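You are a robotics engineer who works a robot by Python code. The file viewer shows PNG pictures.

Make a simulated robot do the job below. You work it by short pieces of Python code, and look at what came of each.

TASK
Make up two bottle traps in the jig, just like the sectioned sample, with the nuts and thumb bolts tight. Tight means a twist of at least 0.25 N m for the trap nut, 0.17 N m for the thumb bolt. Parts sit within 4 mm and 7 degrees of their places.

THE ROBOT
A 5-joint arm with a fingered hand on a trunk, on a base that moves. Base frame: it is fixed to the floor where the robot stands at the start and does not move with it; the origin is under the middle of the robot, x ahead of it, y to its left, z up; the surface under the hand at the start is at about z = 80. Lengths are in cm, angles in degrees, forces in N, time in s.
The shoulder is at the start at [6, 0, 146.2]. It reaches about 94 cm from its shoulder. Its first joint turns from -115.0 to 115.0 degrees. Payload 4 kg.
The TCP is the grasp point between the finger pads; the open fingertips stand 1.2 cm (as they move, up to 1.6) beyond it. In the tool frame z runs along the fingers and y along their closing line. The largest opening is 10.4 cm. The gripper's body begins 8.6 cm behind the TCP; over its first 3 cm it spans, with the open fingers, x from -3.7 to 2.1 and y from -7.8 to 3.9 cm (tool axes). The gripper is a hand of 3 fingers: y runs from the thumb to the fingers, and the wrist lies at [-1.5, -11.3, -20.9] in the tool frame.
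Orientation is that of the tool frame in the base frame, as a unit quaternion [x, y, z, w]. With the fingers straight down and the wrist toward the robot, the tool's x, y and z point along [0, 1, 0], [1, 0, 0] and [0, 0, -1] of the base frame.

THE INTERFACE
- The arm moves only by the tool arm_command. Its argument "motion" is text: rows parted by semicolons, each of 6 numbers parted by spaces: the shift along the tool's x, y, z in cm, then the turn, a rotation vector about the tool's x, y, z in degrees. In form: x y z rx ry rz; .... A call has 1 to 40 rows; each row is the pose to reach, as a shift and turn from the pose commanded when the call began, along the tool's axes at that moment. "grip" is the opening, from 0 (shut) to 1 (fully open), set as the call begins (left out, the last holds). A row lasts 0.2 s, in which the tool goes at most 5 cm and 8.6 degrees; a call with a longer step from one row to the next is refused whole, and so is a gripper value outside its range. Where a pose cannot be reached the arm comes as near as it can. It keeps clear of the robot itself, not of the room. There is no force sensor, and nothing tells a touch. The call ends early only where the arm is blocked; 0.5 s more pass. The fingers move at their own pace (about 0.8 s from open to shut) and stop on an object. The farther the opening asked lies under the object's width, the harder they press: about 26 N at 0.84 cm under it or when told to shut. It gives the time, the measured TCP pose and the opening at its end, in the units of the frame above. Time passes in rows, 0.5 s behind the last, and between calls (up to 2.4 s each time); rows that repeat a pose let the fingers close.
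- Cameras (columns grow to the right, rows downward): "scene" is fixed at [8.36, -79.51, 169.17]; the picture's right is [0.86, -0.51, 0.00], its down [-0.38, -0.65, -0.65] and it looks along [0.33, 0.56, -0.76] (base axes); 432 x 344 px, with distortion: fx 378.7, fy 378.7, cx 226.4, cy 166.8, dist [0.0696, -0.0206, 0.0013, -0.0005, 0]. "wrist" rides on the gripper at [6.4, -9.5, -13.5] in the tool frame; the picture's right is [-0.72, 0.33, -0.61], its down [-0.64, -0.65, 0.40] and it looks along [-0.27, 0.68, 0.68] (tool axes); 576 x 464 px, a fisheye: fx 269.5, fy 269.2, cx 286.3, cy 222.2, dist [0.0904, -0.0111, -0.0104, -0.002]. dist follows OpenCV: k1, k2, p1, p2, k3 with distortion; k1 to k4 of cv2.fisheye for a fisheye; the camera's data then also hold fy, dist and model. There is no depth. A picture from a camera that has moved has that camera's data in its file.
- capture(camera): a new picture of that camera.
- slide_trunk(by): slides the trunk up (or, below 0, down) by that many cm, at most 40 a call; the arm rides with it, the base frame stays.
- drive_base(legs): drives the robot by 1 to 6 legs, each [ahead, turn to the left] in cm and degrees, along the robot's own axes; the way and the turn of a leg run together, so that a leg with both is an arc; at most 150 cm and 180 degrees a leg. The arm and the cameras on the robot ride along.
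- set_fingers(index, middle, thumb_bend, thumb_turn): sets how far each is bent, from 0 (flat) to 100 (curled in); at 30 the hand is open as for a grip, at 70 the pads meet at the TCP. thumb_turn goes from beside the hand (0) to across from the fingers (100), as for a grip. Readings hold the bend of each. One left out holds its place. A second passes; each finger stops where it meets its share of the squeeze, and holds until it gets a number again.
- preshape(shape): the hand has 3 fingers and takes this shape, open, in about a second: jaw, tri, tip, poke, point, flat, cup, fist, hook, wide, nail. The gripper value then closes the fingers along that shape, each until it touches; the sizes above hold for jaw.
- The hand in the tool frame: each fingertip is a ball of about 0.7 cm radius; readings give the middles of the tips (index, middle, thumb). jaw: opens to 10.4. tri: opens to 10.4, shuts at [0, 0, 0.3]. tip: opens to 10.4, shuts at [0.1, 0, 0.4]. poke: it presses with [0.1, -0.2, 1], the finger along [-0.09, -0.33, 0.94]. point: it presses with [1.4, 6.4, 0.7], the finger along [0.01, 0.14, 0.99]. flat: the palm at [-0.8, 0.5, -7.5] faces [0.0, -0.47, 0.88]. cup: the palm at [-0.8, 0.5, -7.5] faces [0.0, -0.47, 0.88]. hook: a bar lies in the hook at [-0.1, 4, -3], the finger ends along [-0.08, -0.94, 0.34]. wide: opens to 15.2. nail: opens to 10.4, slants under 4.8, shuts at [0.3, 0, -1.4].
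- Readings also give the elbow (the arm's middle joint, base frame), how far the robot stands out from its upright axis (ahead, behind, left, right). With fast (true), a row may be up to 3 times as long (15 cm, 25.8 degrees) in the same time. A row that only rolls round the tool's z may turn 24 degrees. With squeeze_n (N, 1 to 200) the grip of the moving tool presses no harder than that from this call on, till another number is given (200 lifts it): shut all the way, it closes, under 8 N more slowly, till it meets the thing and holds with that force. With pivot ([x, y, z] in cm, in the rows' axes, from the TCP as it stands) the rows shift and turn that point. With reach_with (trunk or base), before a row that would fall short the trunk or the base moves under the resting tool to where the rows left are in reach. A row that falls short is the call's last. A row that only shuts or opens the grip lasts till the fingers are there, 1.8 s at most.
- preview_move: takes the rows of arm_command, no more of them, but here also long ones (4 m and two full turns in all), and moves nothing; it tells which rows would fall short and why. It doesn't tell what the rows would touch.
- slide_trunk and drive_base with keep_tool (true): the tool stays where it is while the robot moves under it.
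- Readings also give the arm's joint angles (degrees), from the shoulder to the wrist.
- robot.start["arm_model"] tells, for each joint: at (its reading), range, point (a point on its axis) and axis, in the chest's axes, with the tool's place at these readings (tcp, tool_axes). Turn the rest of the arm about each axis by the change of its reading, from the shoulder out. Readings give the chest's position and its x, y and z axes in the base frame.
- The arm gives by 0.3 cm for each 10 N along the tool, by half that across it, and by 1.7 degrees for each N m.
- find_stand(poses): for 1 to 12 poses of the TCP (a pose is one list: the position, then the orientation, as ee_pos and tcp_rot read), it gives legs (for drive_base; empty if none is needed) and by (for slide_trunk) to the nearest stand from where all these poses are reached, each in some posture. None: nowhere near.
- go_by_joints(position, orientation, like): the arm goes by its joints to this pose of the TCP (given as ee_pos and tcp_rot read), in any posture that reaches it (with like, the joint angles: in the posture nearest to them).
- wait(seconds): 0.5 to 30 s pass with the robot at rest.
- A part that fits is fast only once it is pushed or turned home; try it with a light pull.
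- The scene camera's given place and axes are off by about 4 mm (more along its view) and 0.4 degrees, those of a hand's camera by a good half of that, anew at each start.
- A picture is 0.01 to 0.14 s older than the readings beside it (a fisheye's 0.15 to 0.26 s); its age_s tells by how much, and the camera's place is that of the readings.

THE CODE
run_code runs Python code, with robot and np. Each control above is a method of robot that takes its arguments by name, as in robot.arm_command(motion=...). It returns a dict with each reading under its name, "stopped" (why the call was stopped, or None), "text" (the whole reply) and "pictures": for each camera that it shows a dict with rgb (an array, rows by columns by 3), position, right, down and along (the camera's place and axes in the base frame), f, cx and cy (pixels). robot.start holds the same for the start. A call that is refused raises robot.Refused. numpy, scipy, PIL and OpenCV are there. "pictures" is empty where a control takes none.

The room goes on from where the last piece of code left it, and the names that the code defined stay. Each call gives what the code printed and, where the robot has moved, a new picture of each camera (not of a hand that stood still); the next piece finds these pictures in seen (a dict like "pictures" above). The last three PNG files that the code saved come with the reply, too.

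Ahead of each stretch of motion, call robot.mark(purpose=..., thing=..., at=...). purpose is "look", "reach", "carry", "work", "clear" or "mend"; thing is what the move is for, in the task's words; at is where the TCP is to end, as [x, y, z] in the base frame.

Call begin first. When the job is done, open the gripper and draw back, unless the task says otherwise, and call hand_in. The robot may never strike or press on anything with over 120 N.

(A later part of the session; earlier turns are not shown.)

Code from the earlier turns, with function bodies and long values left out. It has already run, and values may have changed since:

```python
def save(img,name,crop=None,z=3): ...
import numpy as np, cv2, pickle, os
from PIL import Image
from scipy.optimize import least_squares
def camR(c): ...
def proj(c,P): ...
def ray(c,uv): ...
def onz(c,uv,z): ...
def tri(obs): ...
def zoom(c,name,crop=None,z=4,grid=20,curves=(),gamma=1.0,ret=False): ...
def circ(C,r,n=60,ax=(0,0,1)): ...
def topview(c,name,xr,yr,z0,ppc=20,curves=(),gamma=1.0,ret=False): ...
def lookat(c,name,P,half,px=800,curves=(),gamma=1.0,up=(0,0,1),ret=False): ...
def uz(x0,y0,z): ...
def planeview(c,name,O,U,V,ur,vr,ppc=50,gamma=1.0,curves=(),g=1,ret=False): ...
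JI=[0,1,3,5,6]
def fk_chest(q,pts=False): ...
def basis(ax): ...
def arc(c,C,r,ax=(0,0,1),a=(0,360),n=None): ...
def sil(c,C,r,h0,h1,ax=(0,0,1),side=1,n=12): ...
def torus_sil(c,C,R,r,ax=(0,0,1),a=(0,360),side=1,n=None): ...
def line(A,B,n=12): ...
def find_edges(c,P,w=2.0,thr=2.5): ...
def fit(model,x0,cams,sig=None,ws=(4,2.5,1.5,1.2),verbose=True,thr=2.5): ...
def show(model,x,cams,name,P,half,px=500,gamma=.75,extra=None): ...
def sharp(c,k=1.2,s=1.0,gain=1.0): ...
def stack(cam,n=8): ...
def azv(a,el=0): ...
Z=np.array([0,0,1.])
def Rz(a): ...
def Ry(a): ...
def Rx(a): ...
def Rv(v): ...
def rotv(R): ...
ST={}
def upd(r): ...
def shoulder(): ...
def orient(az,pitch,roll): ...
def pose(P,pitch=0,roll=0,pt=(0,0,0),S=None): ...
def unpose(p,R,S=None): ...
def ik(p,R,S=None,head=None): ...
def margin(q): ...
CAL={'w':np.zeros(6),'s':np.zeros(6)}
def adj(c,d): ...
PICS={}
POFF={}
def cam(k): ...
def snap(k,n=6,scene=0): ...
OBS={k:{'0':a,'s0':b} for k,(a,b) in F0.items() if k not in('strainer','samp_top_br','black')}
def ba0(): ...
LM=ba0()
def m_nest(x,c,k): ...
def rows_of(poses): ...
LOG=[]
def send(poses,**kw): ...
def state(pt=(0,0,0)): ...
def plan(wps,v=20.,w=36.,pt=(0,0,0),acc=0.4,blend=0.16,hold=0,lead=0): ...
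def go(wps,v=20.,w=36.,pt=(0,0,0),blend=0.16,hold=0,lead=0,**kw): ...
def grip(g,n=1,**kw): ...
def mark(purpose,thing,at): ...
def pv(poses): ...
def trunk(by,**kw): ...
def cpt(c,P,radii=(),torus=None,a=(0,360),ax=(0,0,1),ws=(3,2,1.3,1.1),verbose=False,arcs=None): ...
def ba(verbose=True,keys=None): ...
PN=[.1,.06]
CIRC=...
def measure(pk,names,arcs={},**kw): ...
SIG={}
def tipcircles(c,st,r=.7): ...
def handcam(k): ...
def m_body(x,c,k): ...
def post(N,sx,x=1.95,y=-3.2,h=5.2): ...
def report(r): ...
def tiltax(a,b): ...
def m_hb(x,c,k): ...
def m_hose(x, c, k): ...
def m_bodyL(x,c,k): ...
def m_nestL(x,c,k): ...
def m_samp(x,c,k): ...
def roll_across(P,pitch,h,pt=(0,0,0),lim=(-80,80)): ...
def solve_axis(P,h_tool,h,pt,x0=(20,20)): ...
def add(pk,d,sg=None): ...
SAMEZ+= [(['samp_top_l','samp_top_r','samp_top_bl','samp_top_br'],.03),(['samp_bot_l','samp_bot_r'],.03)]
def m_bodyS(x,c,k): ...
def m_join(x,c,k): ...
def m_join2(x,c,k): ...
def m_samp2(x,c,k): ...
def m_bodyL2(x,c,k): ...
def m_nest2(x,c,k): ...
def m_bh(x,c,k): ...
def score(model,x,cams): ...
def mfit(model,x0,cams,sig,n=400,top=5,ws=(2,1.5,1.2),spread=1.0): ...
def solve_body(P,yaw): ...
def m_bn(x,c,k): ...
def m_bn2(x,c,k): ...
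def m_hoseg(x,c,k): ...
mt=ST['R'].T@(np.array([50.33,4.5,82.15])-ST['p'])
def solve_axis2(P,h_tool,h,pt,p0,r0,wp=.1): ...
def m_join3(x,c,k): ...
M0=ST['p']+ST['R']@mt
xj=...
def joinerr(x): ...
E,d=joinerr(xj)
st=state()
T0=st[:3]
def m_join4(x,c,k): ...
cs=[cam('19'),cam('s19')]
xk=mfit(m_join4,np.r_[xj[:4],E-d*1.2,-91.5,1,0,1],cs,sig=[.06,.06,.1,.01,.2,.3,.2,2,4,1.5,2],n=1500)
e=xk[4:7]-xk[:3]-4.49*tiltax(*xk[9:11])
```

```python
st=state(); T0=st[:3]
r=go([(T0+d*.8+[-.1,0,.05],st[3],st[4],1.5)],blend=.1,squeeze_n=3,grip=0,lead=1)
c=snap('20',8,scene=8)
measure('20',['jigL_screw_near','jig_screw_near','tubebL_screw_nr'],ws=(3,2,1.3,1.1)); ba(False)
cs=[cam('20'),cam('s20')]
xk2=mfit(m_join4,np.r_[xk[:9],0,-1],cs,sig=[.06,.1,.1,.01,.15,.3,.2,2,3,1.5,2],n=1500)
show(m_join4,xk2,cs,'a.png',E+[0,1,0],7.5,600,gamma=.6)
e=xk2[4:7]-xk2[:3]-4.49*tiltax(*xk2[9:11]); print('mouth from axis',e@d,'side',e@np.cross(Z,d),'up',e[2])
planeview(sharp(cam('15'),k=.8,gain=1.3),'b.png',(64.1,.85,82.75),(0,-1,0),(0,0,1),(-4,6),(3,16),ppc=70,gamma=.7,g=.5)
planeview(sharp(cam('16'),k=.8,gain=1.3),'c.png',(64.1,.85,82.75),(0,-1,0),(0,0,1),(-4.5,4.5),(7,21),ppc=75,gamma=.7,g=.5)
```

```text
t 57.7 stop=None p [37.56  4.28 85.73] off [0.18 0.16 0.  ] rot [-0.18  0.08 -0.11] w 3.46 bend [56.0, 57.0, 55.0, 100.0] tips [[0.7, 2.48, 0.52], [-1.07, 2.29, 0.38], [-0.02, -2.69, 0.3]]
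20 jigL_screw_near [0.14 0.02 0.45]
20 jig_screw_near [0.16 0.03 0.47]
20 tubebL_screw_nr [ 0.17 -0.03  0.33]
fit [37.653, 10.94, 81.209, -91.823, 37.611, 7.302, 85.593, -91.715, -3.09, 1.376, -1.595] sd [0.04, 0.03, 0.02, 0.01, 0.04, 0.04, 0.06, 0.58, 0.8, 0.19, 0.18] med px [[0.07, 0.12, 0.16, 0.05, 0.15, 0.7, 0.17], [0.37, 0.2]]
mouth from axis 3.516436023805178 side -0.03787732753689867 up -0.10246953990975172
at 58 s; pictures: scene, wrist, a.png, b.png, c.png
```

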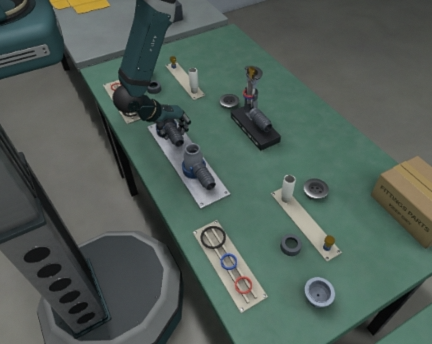

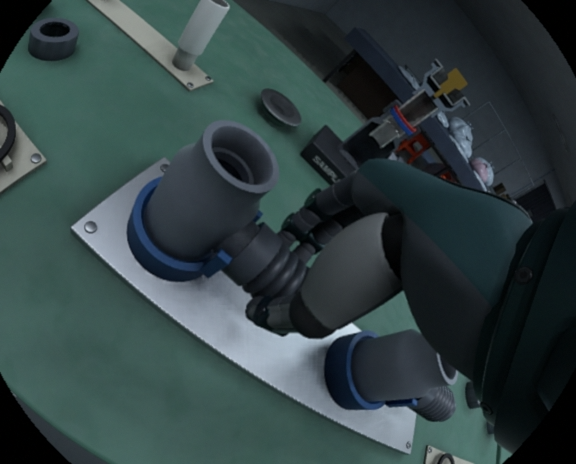

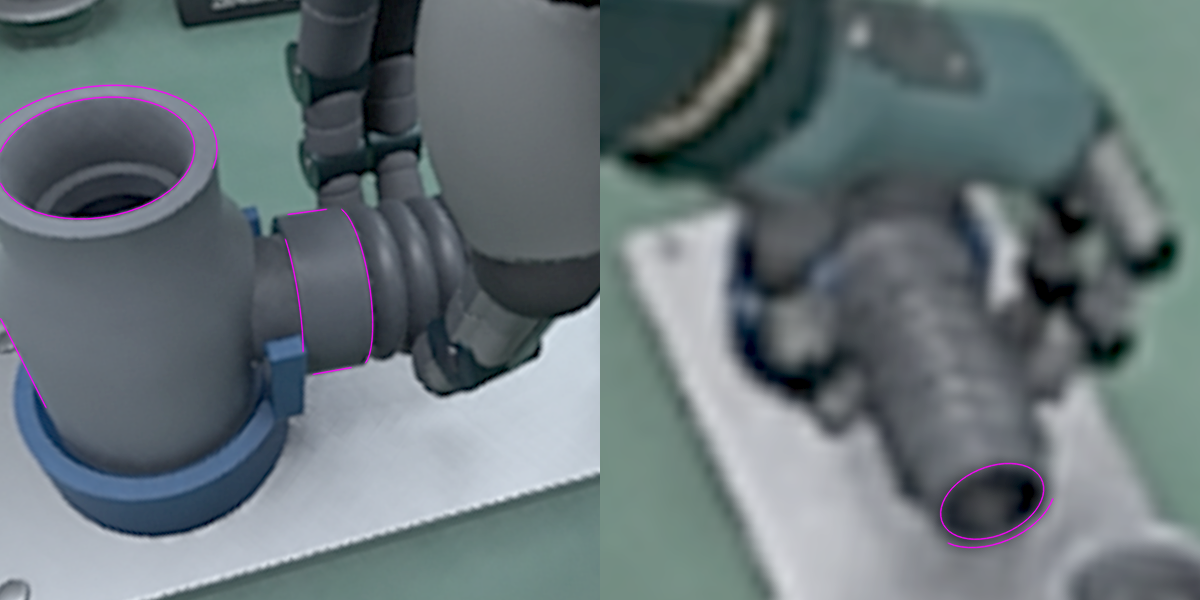

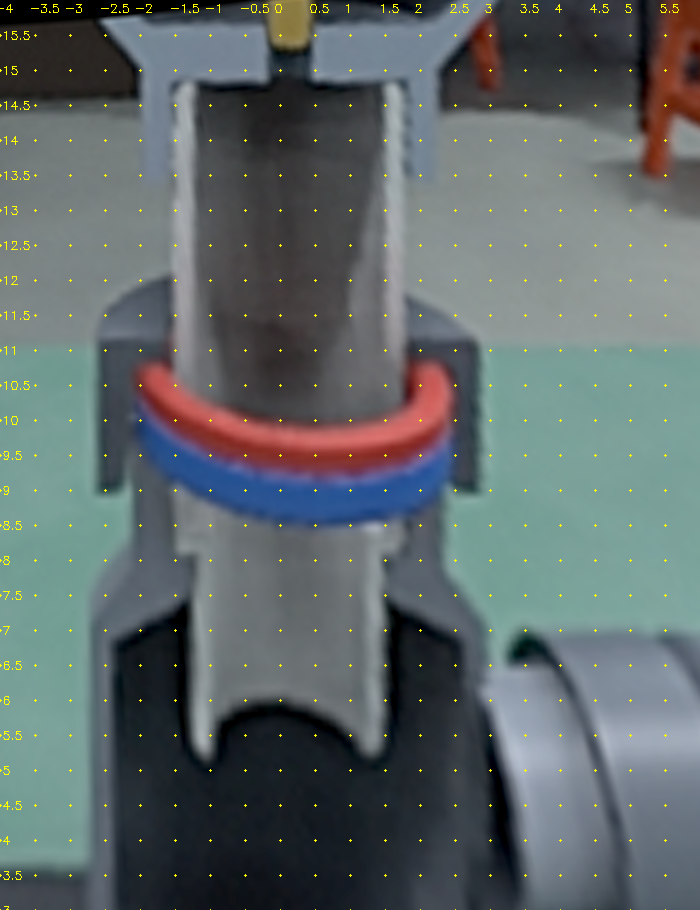

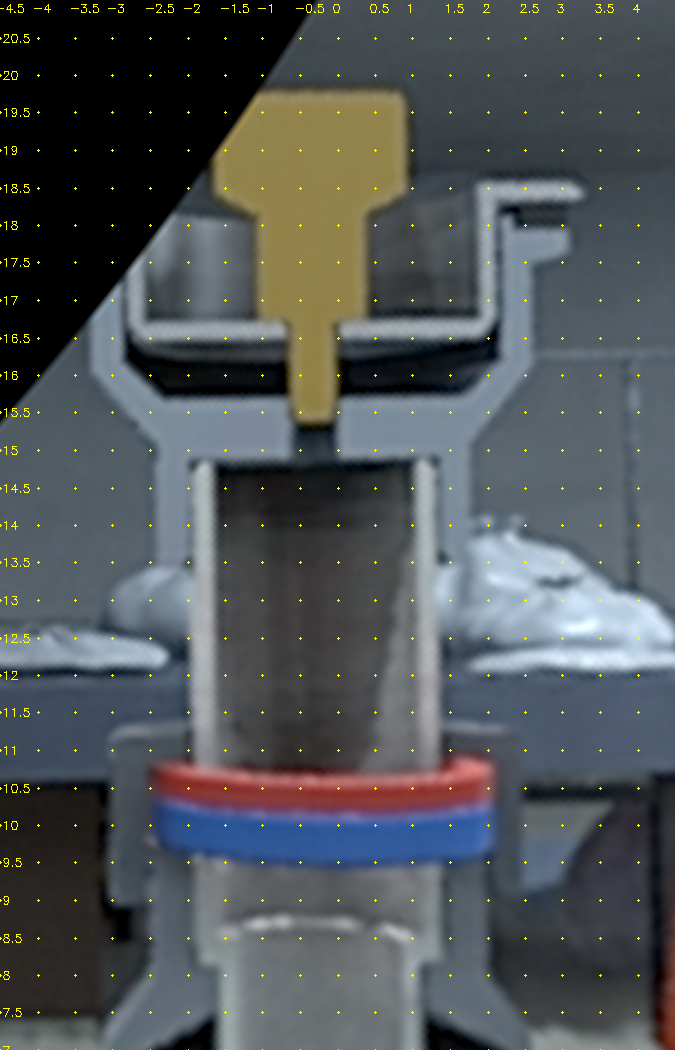

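```python
st=state(); T0=st[:3]
r=go([(T0-d*.35+[-.1,0,0],st[3],st[4],2)],blend=.08)
OFF=np.array([0.04,-0.03,0.03])
print(LM['tube_top'])
PTT=(-0.2,-0.15,0)
TB=np.r_[LM['tube_top'][:2],88.1]-OFF
st=state(PTT)
mark('reach','right inlet tube',TB)
r=go([(st[:3]+[0,0,9.5],0,0),(TB+[0,0,7.5],0,0),(TB,0,0,12)],pt=PTT,lead=2,grip=.55,squeeze_n=10)
c=snap('21',6,scene=0)
def m_tube(x,c,k):
    T=np.array(x[:3]); ax=tiltax(x[3],x[4])
    if c['model']=='radial': return [sil(c,T,1.62,-6.4,-3.5,ax,-1),sil(c,T,1.62,-6.4,-3.5,ax,1),sil(c,T,1.37,-9.2,-7.5,ax,-1,6),sil(c,T,1.37,-9.2,-7.5,ax,1,6)]
    return [arc(c,T,1.32,ax,(-150,-10)),sil(c,T,1.6,-6.5,-.5,ax,-1),sil(c,T,1.6,-6.5,-4.5,ax,1,6),arc(c,T-9.55*ax,1.33,ax,(-70,70)),arc(c,T-6.7*ax,1.6,ax,(-60,60))]
xt=mfit(m_tube,np.r_[LM['tube_top'],0,0],[c],sig=[.2,.2,.05,.3,.3])
show(m_tube,xt,[c],'a.png',LM['tube_top']-4*Z,7,600)
print(ST['R'].T@(xt[:3]-ST['p']))
```

```text
t 58.6 stop=None p [37.55  4.37 85.75] off [ 0.25 -0.1   0.02] rot [-0.01 -0.16 -0.06] w 3.48 bend [56.0, 57.0, 55.0, 100.0] tips [[0.63, 2.42, 0.47], [-1.07, 2.29, 0.38], [-0.02, -2.69, 0.3]]
[ 55.59 -32.07  89.88]
t 63.9 stop=None p [ 55.78 -31.89  88.  ] off [-0.01  0.07 -0.07] rot [0.   0.   0.12] w 5.73 bend [48.0, 48.0, 48.0, 100.0] tips [[0.6, 3.57, 0.34], [-1.08, 3.68, 0.4], [-0.03, -3.71, 0.33]]
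fit [55.625, -32.139, 89.864, -0.078, 0.354] sd [0.03, 0.04, 0.04, 0.19, 0.17] med px [[0.42, 0.14, 0.6, 0.32, 0.89]]
[-0.29  0.01 -1.86]
at 64 s; pictures: scene, wrist, a.png
```

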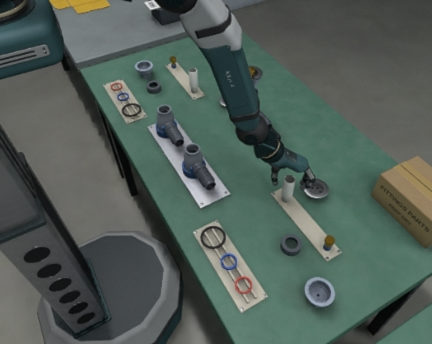

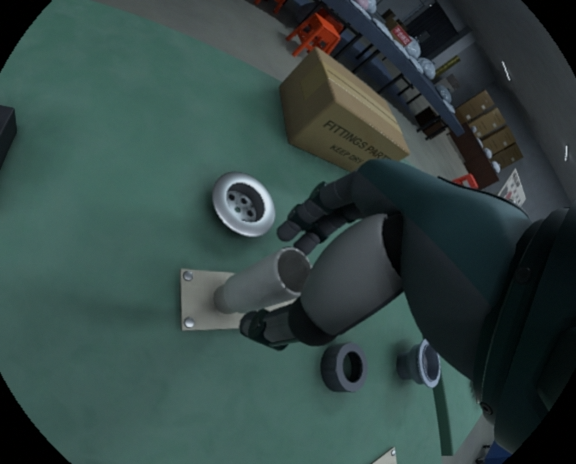

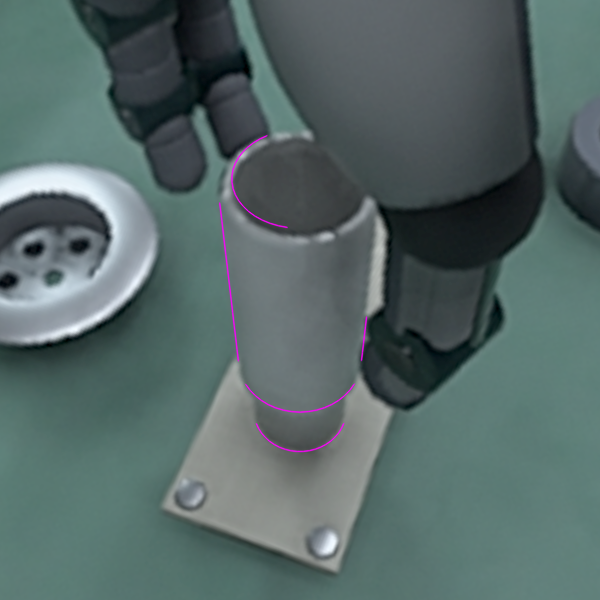

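```python
r=grip(0,squeeze_n=10)
NR=np.array([37.6,-9.1,81.1]); NL=np.array([37.63,10.9,81.1])
st=state(PTT)
mark('carry','right inlet tube',(37.6,-9.1,94.1))
r=go([(st[:3]+[0,0,4],0,0,10),(st[:3]+[-1,1.5,11],0,0),(np.r_[NR[:2],100.3]-OFF,0,0),(np.r_[NR[:2],99.2]-OFF,0,0,6)],pt=PTT)
c=snap('22',8,scene=12)
show(None,None,[cam('22'),cam('s22')],'a.png',NR+[0,0,13],9,650,gamma=.65)
```

```text
t 65.6 stop=None p [ 55.79 -31.89  88.02] off [ 0.    0.07 -0.05] rot [0.   0.   0.12] w 2.44 bend [62.0, 63.0, 58.0, 100.0] tips [[0.62, 1.68, 0.35], [-1.1, 1.64, 0.35], [0.02, -2.41, 0.31]]
t 68.9 stop=None p [37.68 -8.9  99.23] off [-0.09  0.03  0.06] rot [ 0.16 -0.03 -0.09] w 2.22 bend [62.0, 63.0, 59.0, 100.0] tips [[0.72, 1.69, 0.4], [-1.23, 1.58, 0.38], [-0.03, -2.33, 0.33]]
at 69 s; pictures: scene, wrist, a.png
```

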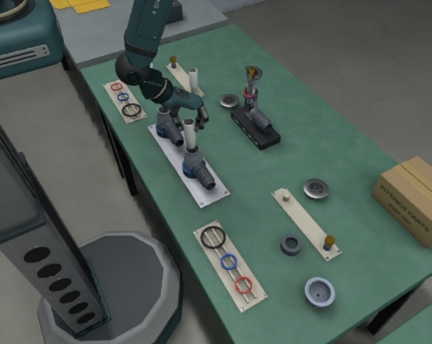

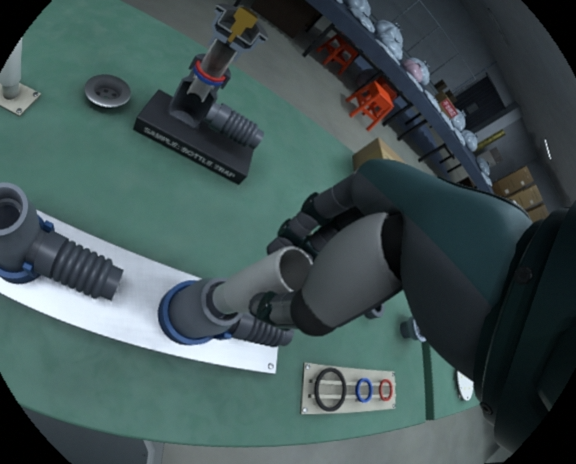

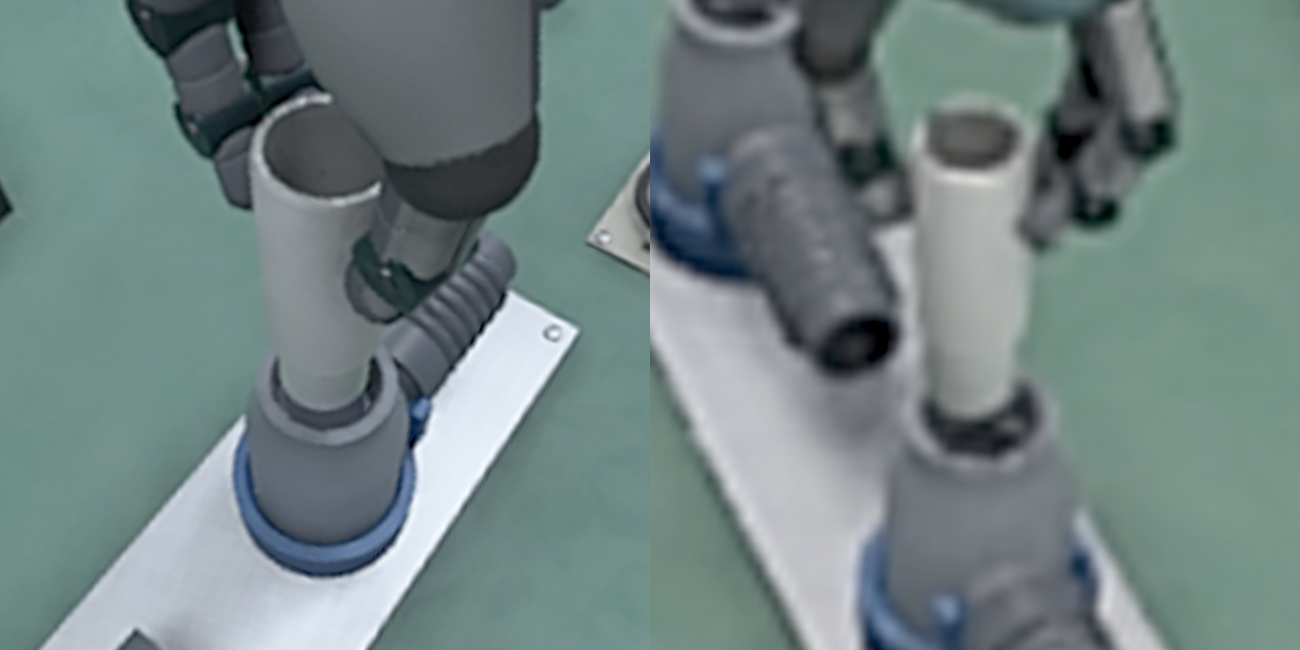

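```python
def refresh(k,names=('blue','red','black','jig_screw_near')):
    c=cam(k); cv=[]
    for n in names:
        uv,cs,x=cpt(c,LM[n],**CIRC[n],ws=(3,2,1.3,1.1)); OBS.setdefault(n,{})[k]=uv; SIG[n]=.2
    pose_only(k)
def pose_only(k):
    ns=[n for n in OBS if k in OBS[n] and n in LM]; P=np.array([LM[n] for n in ns]); uv=np.array([OBS[n][k] for n in ns]); sg=np.array([SIG.get(n,.5) for n in ns])[:,None]
    c0=adj(PICS[k],CAL['w'])
    S=least_squares(lambda d:np.r_[((proj(adj(c0,d),P)-uv)/sg).ravel(),d[:3]/PN[0],d[3:]/PN[1]],np.zeros(6),loss='soft_l1'); POFF[k]=S.x
    print('poff',k,S.x,'res',np.abs(proj(cam(k),P)-uv).max().round(2))
refresh('22')
def m_tb(x,c,k):
    T=np.array(x[:3]); ax=tiltax(x[3],x[4]); B=np.array(x[5:8])
    if c['model']=='radial': return [arc(c,T,1.25,ax),sil(c,T,1.63,-6.4,-3.5,ax,-1),sil(c,T,1.63,-6.4,-3.5,ax,1),sil(c,T,1.38,-8.6,-7.3,ax,-1,6),sil(c,T,1.38,-8.6,-7.3,ax,1,6),arc(c,T-9.55*ax,1.3,ax,(-50,50)),arc(c,B,1.75,a=(-70,70))]
    return [arc(c,T,1.32,ax,(-150,20)),sil(c,T,1.6,-6.5,-2.8,ax,-1),sil(c,T,1.35,-9.2,-7.8,ax,-1,6),sil(c,T,1.35,-9.2,-7.8,ax,1,6),arc(c,T-9.55*ax,1.28,ax,(-60,60)),arc(c,B,1.78,a=(-90,90)),arc(c,B,2.2,a=(-70,70))]
cs=[cam('22'),cam('s22')]
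T0=ST['p']+ST['R']@np.array([-.25,-.3,-1.86]); print(T0)
x=mfit(m_tb,np.r_[T0,0,0,NR+9.52*Z],cs,sig=[.2,.2,.08,1.5,1.5,.1,.1,.05],n=800)
show(m_tb,x,cs,'a.png',NR+[0,0,14],7.5,700,gamma=.65)
ax=tiltax(x[3],x[4]); print('bottom',x[:3]-9.55*ax,'shoulder',x[:3]-6.7*ax,'mouth',x[5:8])
```

```text
poff 22 [ 0.09  0.03  0.03  0.06 -0.03  0.07] res 0.14
[ 37.32  -9.05 101.09]
fit [37.548, -9.094, 101.11, -0.623, -0.239, 37.728, -9.285, 90.682] sd [0.02, 0.02, 0.03, 0.15, 0.14, 0.02, 0.02, 0.04] med px [[0.12, 0.2, 0.45, 0.26, 0.14, 0.19, 0.16], [0.26, 0.2, 0.61, 0.47, 1.03, 0.42, 0.18]]
bottom [37.65 -9.05 91.56] shoulder [37.62 -9.07 94.41] mouth [37.73 -9.29 90.68]
at 69 s; pictures: a.png
```

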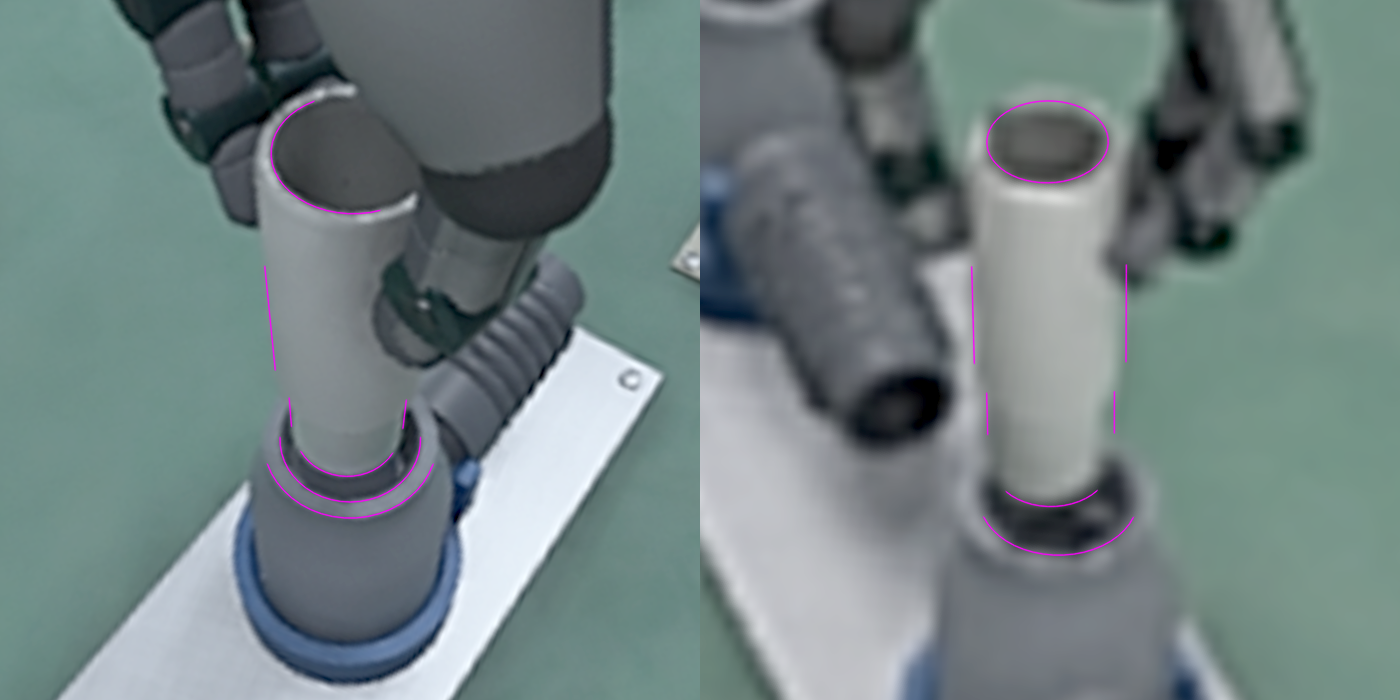

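```python
st=state(PTT); Q=st[:3]+[.1,-.22,0]
r=go([(Q-.7*Z,0,0,3),(Q-4.2*Z,0,0,4),(Q-5.55*Z,0,0,2)],pt=PTT,blend=.1,grip=0,squeeze_n=16)
c=snap('23',8,scene=12); refresh('23')
def m_tb2(x,c,k):
    T=np.array(x[:3]); ax=tiltax(x[3],x[4]); B=np.array(x[5:8])
    if c['model']=='radial': return [arc(c,T,1.25,ax),arc(c,B,2.2,a=(-100,-30)),arc(c,B,2.2,a=(50,100))]
    return [arc(c,T,1.32,ax,(-150,20)),sil(c,T,1.6,-4.5,-2.8,ax,-1),arc(c,B,1.78,a=(-90,10)),arc(c,B,2.2,a=(-110,10))]
cs=[cam('23'),cam('s23')]
x2=mfit(m_tb2,np.r_[37.68,-9.25,96.0,0,0,x[5:8]],cs,sig=[.15,.15,.3,1,1,.1,.1,.05],n=800)
show(m_tb2,x2,cs,'a.png',NR+[0,0,11],7,600,gamma=.65); print('tube top over body top',x2[2]-x2[7], ST['R'].T@(x2[:3]-ST['p']))
```

```text
t 71.2 stop=None p [37.91 -9.26 94.23] off [ 0.04 -0.11  0.61] rot [-0.21 -0.29  0.07] w 2.10 bend [66.0, 65.0, 58.0, 100.0] tips [[0.64, 1.39, 0.29], [-1.23, 1.41, 0.38], [-0.2, -2.13, 0.23]]
poff 23 [ 0.02  0.08  0.06  0.09 -0.05  0.04] res 0.19
fit [37.629, -9.103, 96.894, 0.231, -0.2, 37.785, -9.05, 90.674] sd [0.03, 0.03, 0.04, 0.77, 0.72, 0.03, 0.02, 0.05] med px [[0.64, 0.65, 0.1, 0.17], [0.12, 0.3, 0.74]]
tube top over body top 6.2196319186749065 [ 0.05 -0.3  -2.67]
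at 71 s; pictures: scene, wrist, a.png
```

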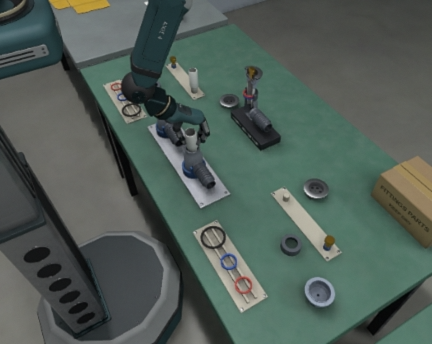

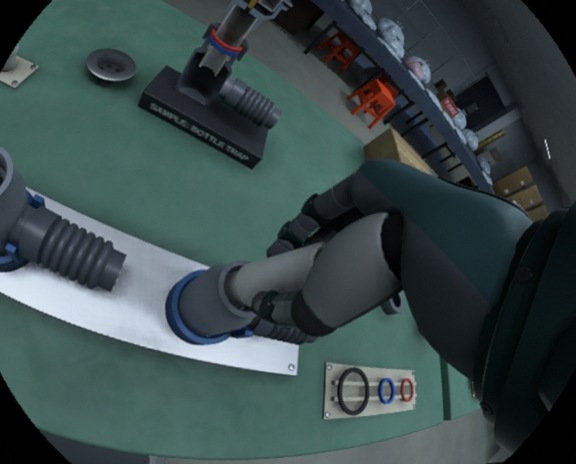

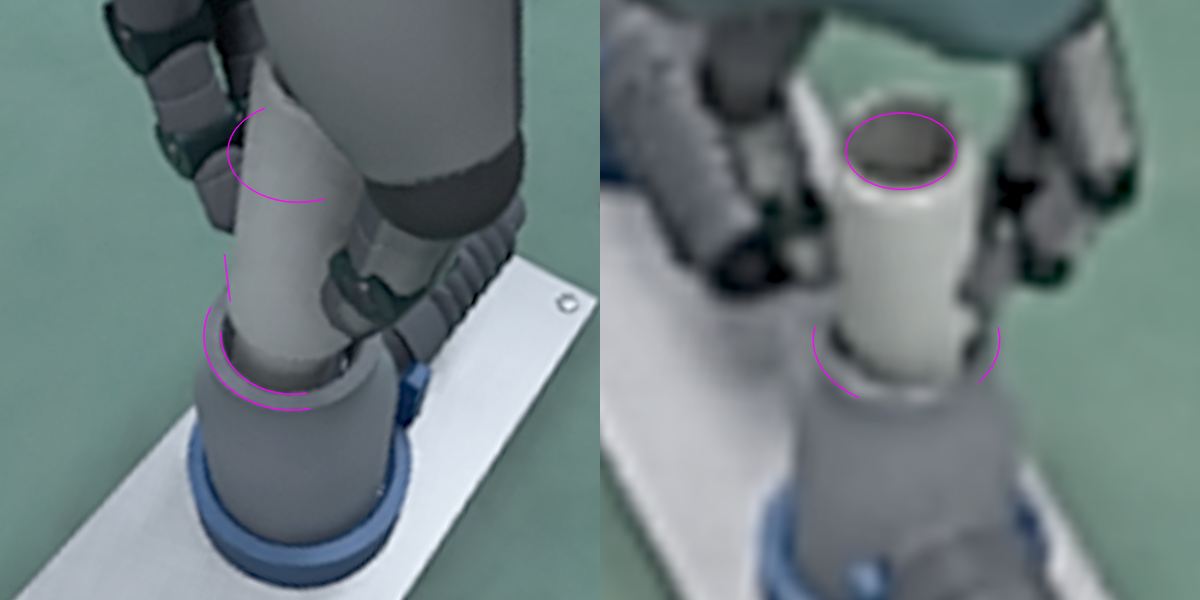

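```python
def m_tb3(x,c,k):
    Bt=np.array(x[:3]); ax=tiltax(x[3],x[4]); B=np.array(x[5:8]); T=Bt+9.55*ax
    if c['model']=='radial': return [arc(c,T,1.25,ax),sil(c,T,1.63,-6.,-1,ax,-1),sil(c,T,1.63,-2,-.3,ax,1,6),arc(c,B,2.2,a=(50,100))]
    return [sil(c,T,1.6,-6.5,-2.,ax,-1),arc(c,T-6.7*ax,1.6,ax,(-70,20)),arc(c,B,1.78,a=(-90,60)),arc(c,B,2.2,a=(-110,60))]
x3=mfit(m_tb3,np.r_[37.75,-9.0,89.25,-3,-9,x2[5:8]],cs,sig=[.25,.25,.2,4,5,.1,.1,.05],n=3000)
show(m_tb3,x3,cs,'a.png',NR+[0,0,13],7,700,gamma=.65)
show(None,None,cs,'b.png',NR+[0,0,10.5],4,700,gamma=.55)
```

```text
fit [38.088, -8.743, 88.799, -5.068, -8.622, 37.798, -9.047, 90.678] sd [0.07, 0.11, 0.1, 0.53, 1.13, 0.02, 0.02, 0.05] med px [[0.74, 0.28, 0.15, 0.13], [0.1, 0.28, 0.38, 0.76]]
at 71 s; pictures: a.png, b.png
```

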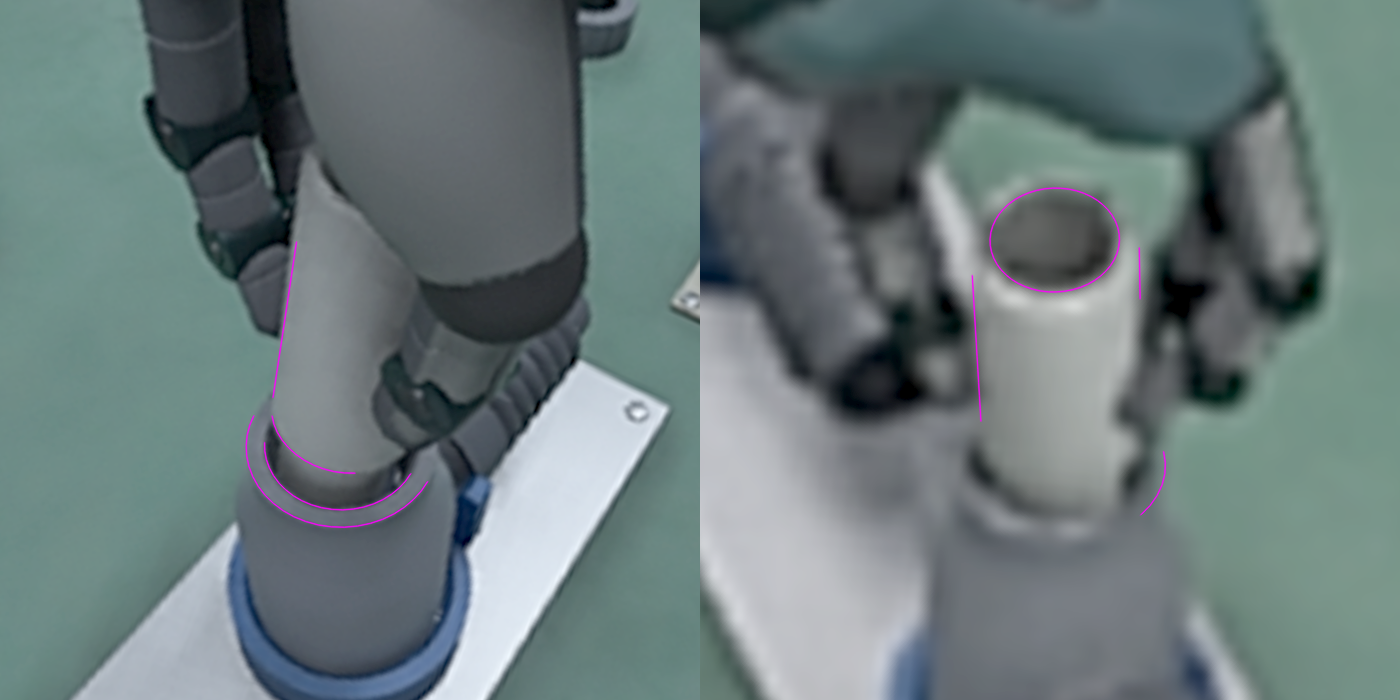

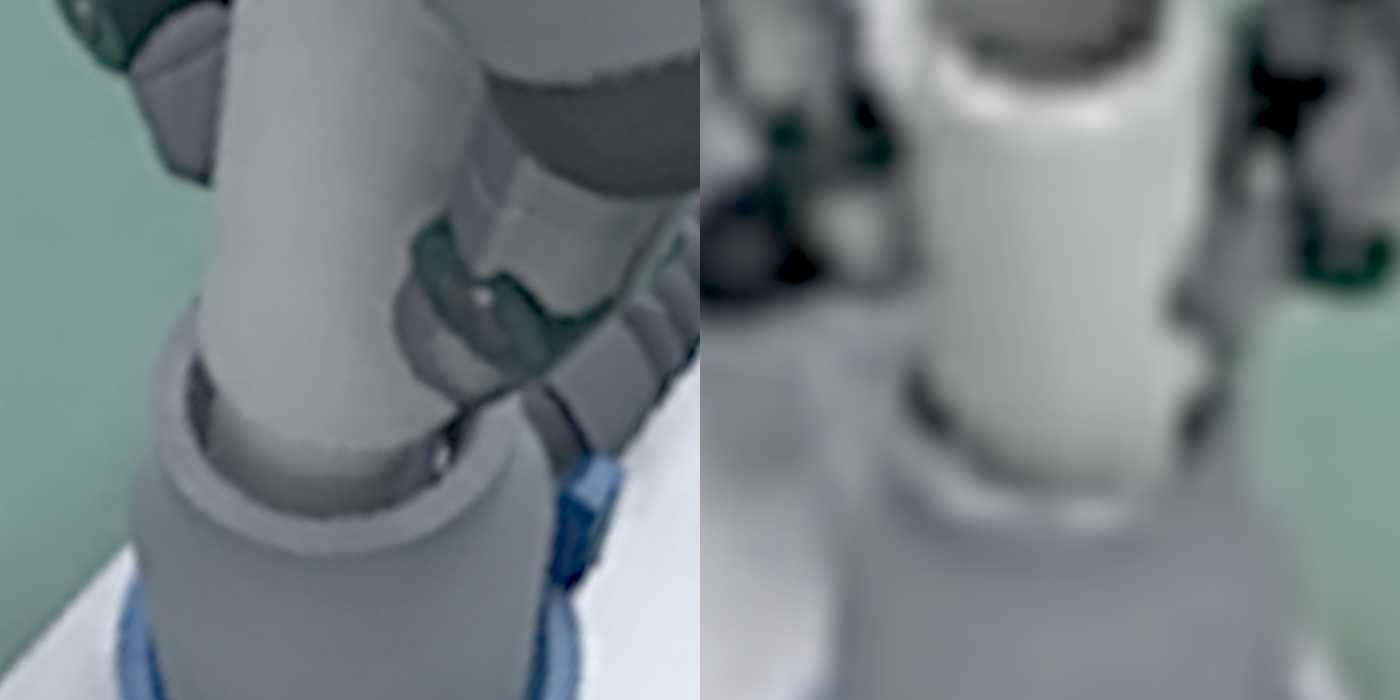

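```python
def rings(C,rs,col=(255,0,255)): return [(circ(C,r,90),col) for r in rs]
c=cam('7'); 
def m_hole(x,c,k):
    B=np.array(x[:3]); return [arc(c,B+9.52*Z,x[3]),arc(c,B+9.52*Z,2.2,a=(100,260))]
xx=fit(m_hole,[37.55,-9.1,81.1,1.8],[c],sig=[.2,.2,.1,.1],ws=(4,3,2,1.5))
B=np.array(xx[:3])
im1=topview(sharp(c,.6,gain=1.5),None,(B[0]-2.6,B[0]+2.6),(B[1]-2.6,B[1]+2.6),B[2]+8.15,ppc=130,gamma=.7,ret=True,curves=[(circ(B+8.15*Z,r,90)[i:i+4],(255,0,255)) for r in (1.3,1.4,1.5,1.6,1.7) for i in range(0,90,15)])
c=cam('21'); T=np.array(xt[:3]); v=T-c['position']; v[2]=0; v/=np.linalg.norm(v); U=np.cross(v,Z)
im2=planeview(sharp(c,.6),None,T-9.55*Z,U,Z,(-2.6,2.6),(-1.6,3.6),ppc=130,gamma=.7,g=.5,ret=True)
h=min(im1.shape[0],im2.shape[0]); Image.fromarray(np.hstack([im1[:h],im2[:h]])).save('a.png')
c=cam('12'); TL=onz(c,(343,68),89.9); print(TL); v=TL-c['position']; v[2]=0; v/=np.linalg.norm(v); U=np.cross(v,Z)
planeview(sharp(cam('16'),.6),'b.png',(55.6,26,80.4),np.cross((np.array([55.6,26,0])-cam('16')['position']*[1,1,0])/np.linalg.norm(np.array([55.6,26,0])-cam('16')['position']*[1,1,0]),Z),Z,(-3,3),(-1.5,5),ppc=100,gamma=.7,g=.5)
```

```text
fit [37.667, -9.061, 81.084, 1.795] sd [0.01, 0.01, 0.03, 0.01] med px [[0.05, 0.1]]
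[55.52 25.71 89.9 ]
at 71 s; pictures: a.png, b.png
```

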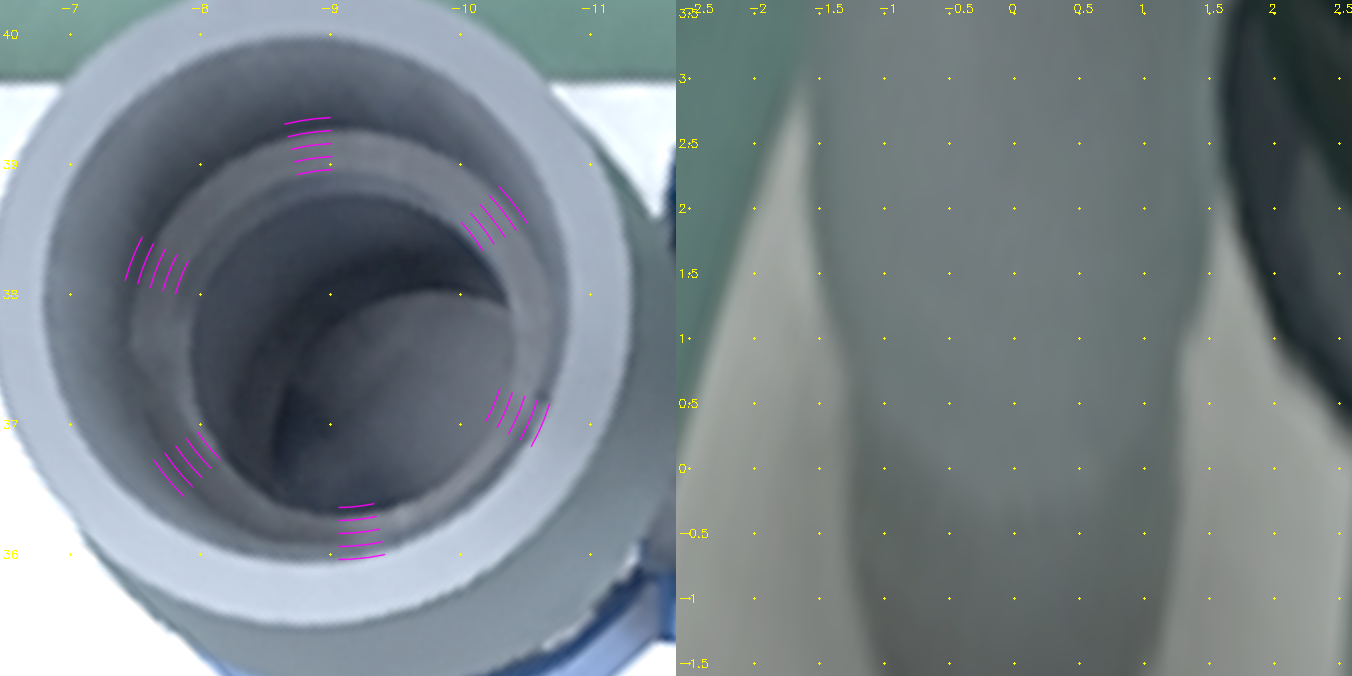

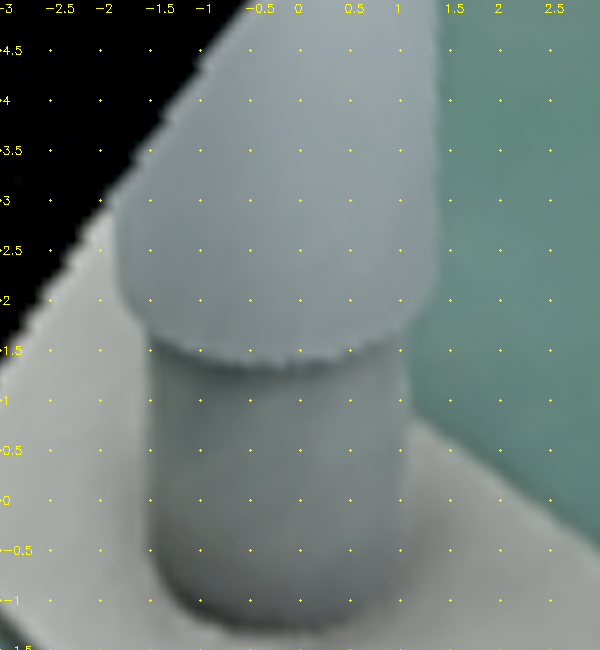

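```python
def m_top(x,c,k): return [arc(c,np.array([x[0],x[1],90.65]),1.70),arc(c,np.array([x[0],x[1],90.65]),2.23,a=(100,260))]
for k in ('s5','s10','s11','s13','s15','s16','s17','s20'):
    print(k,fit(m_top,[37.65,-9.1],[cam(k)],sig=[.5,.5],ws=(2,1.5,1.2),verbose=False))
for k in ('s15','s16','s22','s23'):
    print('L',k,fit(m_top,[37.65,10.9],[cam(k)],sig=[.5,.5],ws=(2,1.5,1.2),verbose=False))
ims=[topview(sharp(cam(k),.6,gain=1.3),None,(33,42),(-14,-4),83.6,ppc=60,gamma=.7,ret=True) for k in ('22','23')]
Image.fromarray(np.hstack(ims)).save('a.png')
```

```text
s5 [37.67 -9.05]
s10 [37.71 -9.23]
s11 [37.71 -9.23]
s13 [37.71 -9.24]
s15 [37.71 -9.24]
s16 [37.7  -9.24]
s17 [37.72 -9.24]
s20 [37.72 -9.24]
L s15 [37.65 10.87]
L s16 [37.66 10.89]
L s22 [37.76 10.74]
L s23 [37.75 10.99]
at 71 s; pictures: a.png
```

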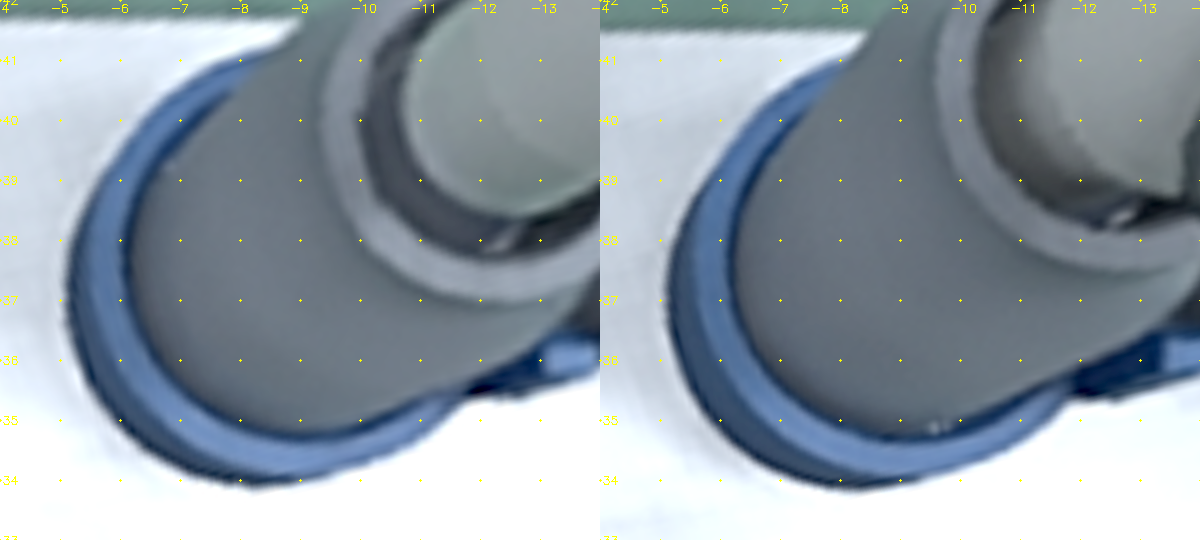

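```python
def cmd_of(k):
    t=PICS[k]['st']['t']
    for cm,st in LOG:
        if st['t']==t: return cm,st
free=['1','2','3','4','7','10','12','13','14','17','18','22','5']
keys=[n for n in OBS if sum(p in free for p in OBS[n])>=2 and n in LM]
def test(al,ar):
    cs={}
    for k in free:
        cm,st=cmd_of(k); c=dict(PICS[k]); R=st['R']; p=st['p']
        Rn=Rv(ar*rotv(R@cm['R'].T))@cm['R']; pn=cm['p']+al*(p-cm['p']); D=Rn@R.T
        c['position']=pn+D@(c['position']-p); c['right'],c['down'],c['along']=[D@c[a] for a in('right','down','along')]; cs[k]=c
    def res(x):
        P=x[6:].reshape(-1,3); r=[x[:3]/.3,x[3:6]/.3,((P-np.array([LM[n] for n in keys]))/.3).ravel()]
        for k in free:
            ii=[i for i,n in enumerate(keys) if k in OBS[n]]
            if ii: r.append((proj(adj(cs[k],x[:6]),P[ii])-np.array([OBS[keys[i]][k] for i in ii])).ravel()/.5)
        return np.concatenate(r)
    S=least_squares(res,np.r_[CAL['w'],np.array([LM[n] for n in keys]).ravel()],loss='soft_l1'); return S.cost
for al in (0,.5,1): print(al,[round(test(al,ar),1) for ar in (0,.5,1)])
for cm,st in LOG:
    q=ik(cm['p'],cm['R'],S=(6,0,146.2),head=0); print(st['t'],(np.array(st['joint angles'])[JI]-q).round(2),st['p']-cm['p'],rotv(st['R']@cm['R'].T))
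```

```text
0 [np.float64(118.1), np.float64(115.4), np.float64(119.3)]
0.5 [np.float64(100.6), np.float64(93.4), np.float64(93.3)]
1 [np.float64(98.6), np.float64(88.1), np.float64(84.5)]
2.4 [-0.02 -0.13 -0.09  0.22  0.1 ] [ 0.15 -0.03  0.08] [ 0.06  0.15 -0.02]
4.3 [ 0.09 -0.07  0.18 -0.1  -0.04] [ 0.01 -0.04  0.13] [0.06 0.15 0.02]
6.0 [ 0.09 -0.07  0.18 -0.1  -0.04] [ 0.01 -0.02  0.12] [0.06 0.15 0.02]
8.8 [ 0.13  0.02 -0.1   0.27 -0.2 ] [ 0.08 -0.12 -0.06] [-0.11  0.35  0.04]
10.7 [ 0.   -0.07  0.02  0.15 -0.04] [-0.04  0.04 -0.01] [0.03 0.16 0.01]
15.0 [ 0.06 -0.11  0.25 -0.33 -0.35] [-0.17 -0.15 -0.06] [-0.17 -0.03  0.32]
16.3 [ 0.09  0.   -0.06  0.06 -0.17] [ 0.07 -0.11  0.01] [-0.03 -0.11  0.22]
18.0 [ 0.09  0.   -0.06 -0.04 -0.17] [ 0.08 -0.11  0.03] [-0.03 -0.11  0.22]
20.5 [ 0.1   0.08 -0.02 -0.02  0.13] [-0.06  0.02 -0.08] [-0.02  0.   -0.14]
22.6 [ 0.11 -0.09 -0.01  0.02 -0.17] [ 0.05 -0.2   0.11] [-0.01 -0.    0.1 ]
24.5 [-0.11  0.09  0.12 -0.13  0.16] [-0.09  0.2  -0.07] [ 0.03  0.03 -0.02]
25.2 [ 0.1   0.01 -0.14  0.21  0.06] [ 0.09 -0.1  -0.01] [ 0.14  0.03 -0.24]
30.6 [ 0.   -0.01 -0.06  0.17  0.03] [0.12 0.02 0.  ] [-0.07  0.24 -0.21]
32.5 [-0.    0.15 -0.37  0.52 -0.11] [ 0.04  0.05 -0.06] [-0.09  0.08  0.03]
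34.2 [-0.    0.15 -0.37  0.42 -0.11] [ 0.05  0.05 -0.06] [-0.09  0.08  0.03]
36.6 [ 0.01 -0.05  0.09 -0.4  -0.14] [-0.05  0.05  0.08] [ 0.16 -0.21  0.2 ]
37.7 [-0.05 -0.09  0.09 -0.05  0.16] [-0.16  0.09  0.12] [ 0.06 -0.06 -0.05]
39.7 [-0.17 -0.33 -0.01  0.58 -0.1 ] [0.04 0.16 0.09] [0.06 0.25 0.27]
44.6 [-0.02  0.17 -0.16 -0.31 -0.06] [-0.    0.03 -0.05] [-0.03 -0.22  0.07]
46.2 [-0.12 -0.2  -0.01  0.41 -0.11] [-0.01  0.05  0.  ] [-0.1   0.32  0.32]
47.9 [-0.12 -0.1  -0.01  0.41 -0.11] [-0.01  0.06 -0.02] [-0.1   0.32  0.32]
50.3 [ 0.   -0.26  0.08  0.28  0.19] [ 0.14 -0.05  0.18] [ 0.2   0.1  -0.12]
52.6 [-0.14 -0.02  0.06  0.06  0.17] [-0.19  0.04  0.15] [0.32 0.06 0.17]
54.1 [ 0.24 -0.11  0.07 -0.06  0.07] [ 0.07 -0.05  0.03] [ 0.26  0.04 -0.19]
55.9 [ 0.44 -0.07  0.19 -0.22  0.08] [ 0.15 -0.42  0.15] [ 0.35 -0.14 -0.47]
57.7 [-0.18 -0.16 -0.01  0.26  0.08] [0.18 0.16 0.  ] [-0.18  0.08 -0.11]
58.6 [ 0.17 -0.08 -0.07  0.04 -0.02] [ 0.25 -0.1   0.02] [-0.01 -0.16 -0.06]
63.9 [ 0.04  0.14 -0.25  0.02 -0.01] [-0.01  0.07 -0.07] [0.   0.   0.12]
65.6 [-0.06  0.14 -0.15 -0.08 -0.01] [ 0.    0.07 -0.05] [0.   0.   0.12]
68.9 [-0.02 -0.04  0.23 -0.19  0.22] [-0.09  0.03  0.06] [ 0.16 -0.03 -0.09]
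71.2 [ 0.07 -0.85  0.73 -0.08 -0.2 ] [ 0.04 -0.11  0.61] [-0.21 -0.29  0.07]
at 71 s; pictures: none, as the robot has not moved
```

```python
ax3=tiltax(x3[3],x3[4]); F=np.array([38.08,-8.76,88.88])
ft=ST['R'].T@(F-ST['p']); at=ST['R'].T@ax3
def solve_tilt(P,ft,at,ax,x0=(0,0)):
    S=least_squares(lambda v:pose(P,v[0],v[1],ft)[1]@at-ax,x0); return S.x
Hc=np.array([37.72,-9.17,0])
st=state(ft); print(st,ft)
w2=Hc+[0,0,88.95]; w3=Hc+[0,0,88.45]
v2=solve_tilt(w2,ft,at,tiltax(-3.5,-6)); v3=solve_tilt(w3,ft,at,tiltax(-1.3,-2.3)); print(v2,v3)
mark('mend','right inlet tube',pose(w3,v3[0],v3[1],ft)[0])
r=go([(F+[0,0,.15],0,0,2),(w2,v2[0],v2[1],1),(w3,v3[0],v3[1],1)],w=10,pt=ft,blend=.1,grip=0,squeeze_n=8)
c=snap('24',8,scene=12); refresh('24')
cs=[cam('24'),cam('s24')]
def m_tb3(x,c,k):
    Bt=np.array(x[:3]); ax=tiltax(x[3],x[4]); B=np.array(x[5:8]); T=Bt+9.55*ax
    if c['model']=='radial': return [arc(c,T,1.25,ax),sil(c,T,1.63,-6.,-1,ax,-1),arc(c,B,2.2,a=(50,100))]
    return [sil(c,T,1.6,-6.5,-2.,ax,-1),arc(c,T-6.7*ax,1.6,ax,(-70,10)),arc(c,B,1.79,a=(-90,30)),arc(c,B,2.2,a=(-110,30))]
x4=mfit(m_tb3,np.r_[w3,-1.3,-2.3,37.74,-9.15,90.68],cs,sig=[.2,.2,.4,2.5,2.5,.1,.1,.05],n=2000)
show(m_tb3,x4,cs,'a.png',NR+[0,0,13],7,700,gamma=.65)
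```

```text
[38.01 -8.63 88.27  0.    0.05] [ 0.54 -0.03  5.35]
[-0.33 -5.27] [  0.04 -12.4 ]
t 73.5 stop=None p [37.77 -9.06 94.16] off [-0.06 -0.03  0.34] rot [ 0.06 -0.02 -0.22] w 2.06 bend [64.0, 65.0, 59.0, 100.0] tips [[0.65, 1.5, 0.33], [-1.23, 1.41, 0.38], [0.02, -2.17, 0.25]]
poff 24 [ 0.03 -0.24 -0.1  -0.05  0.05 -0.03] res 1.24
fit [37.795, -8.877, 88.734, -3.377, -4.558, 37.649, -8.999, 90.649] sd [0.08, 0.09, 0.08, 0.59, 0.84, 0.02, 0.02, 0.04] med px [[0.18, 0.29, 0.11, 0.14], [0.29, 0.59, 0.13]]
at 74 s; pictures: scene, wrist, a.png
```

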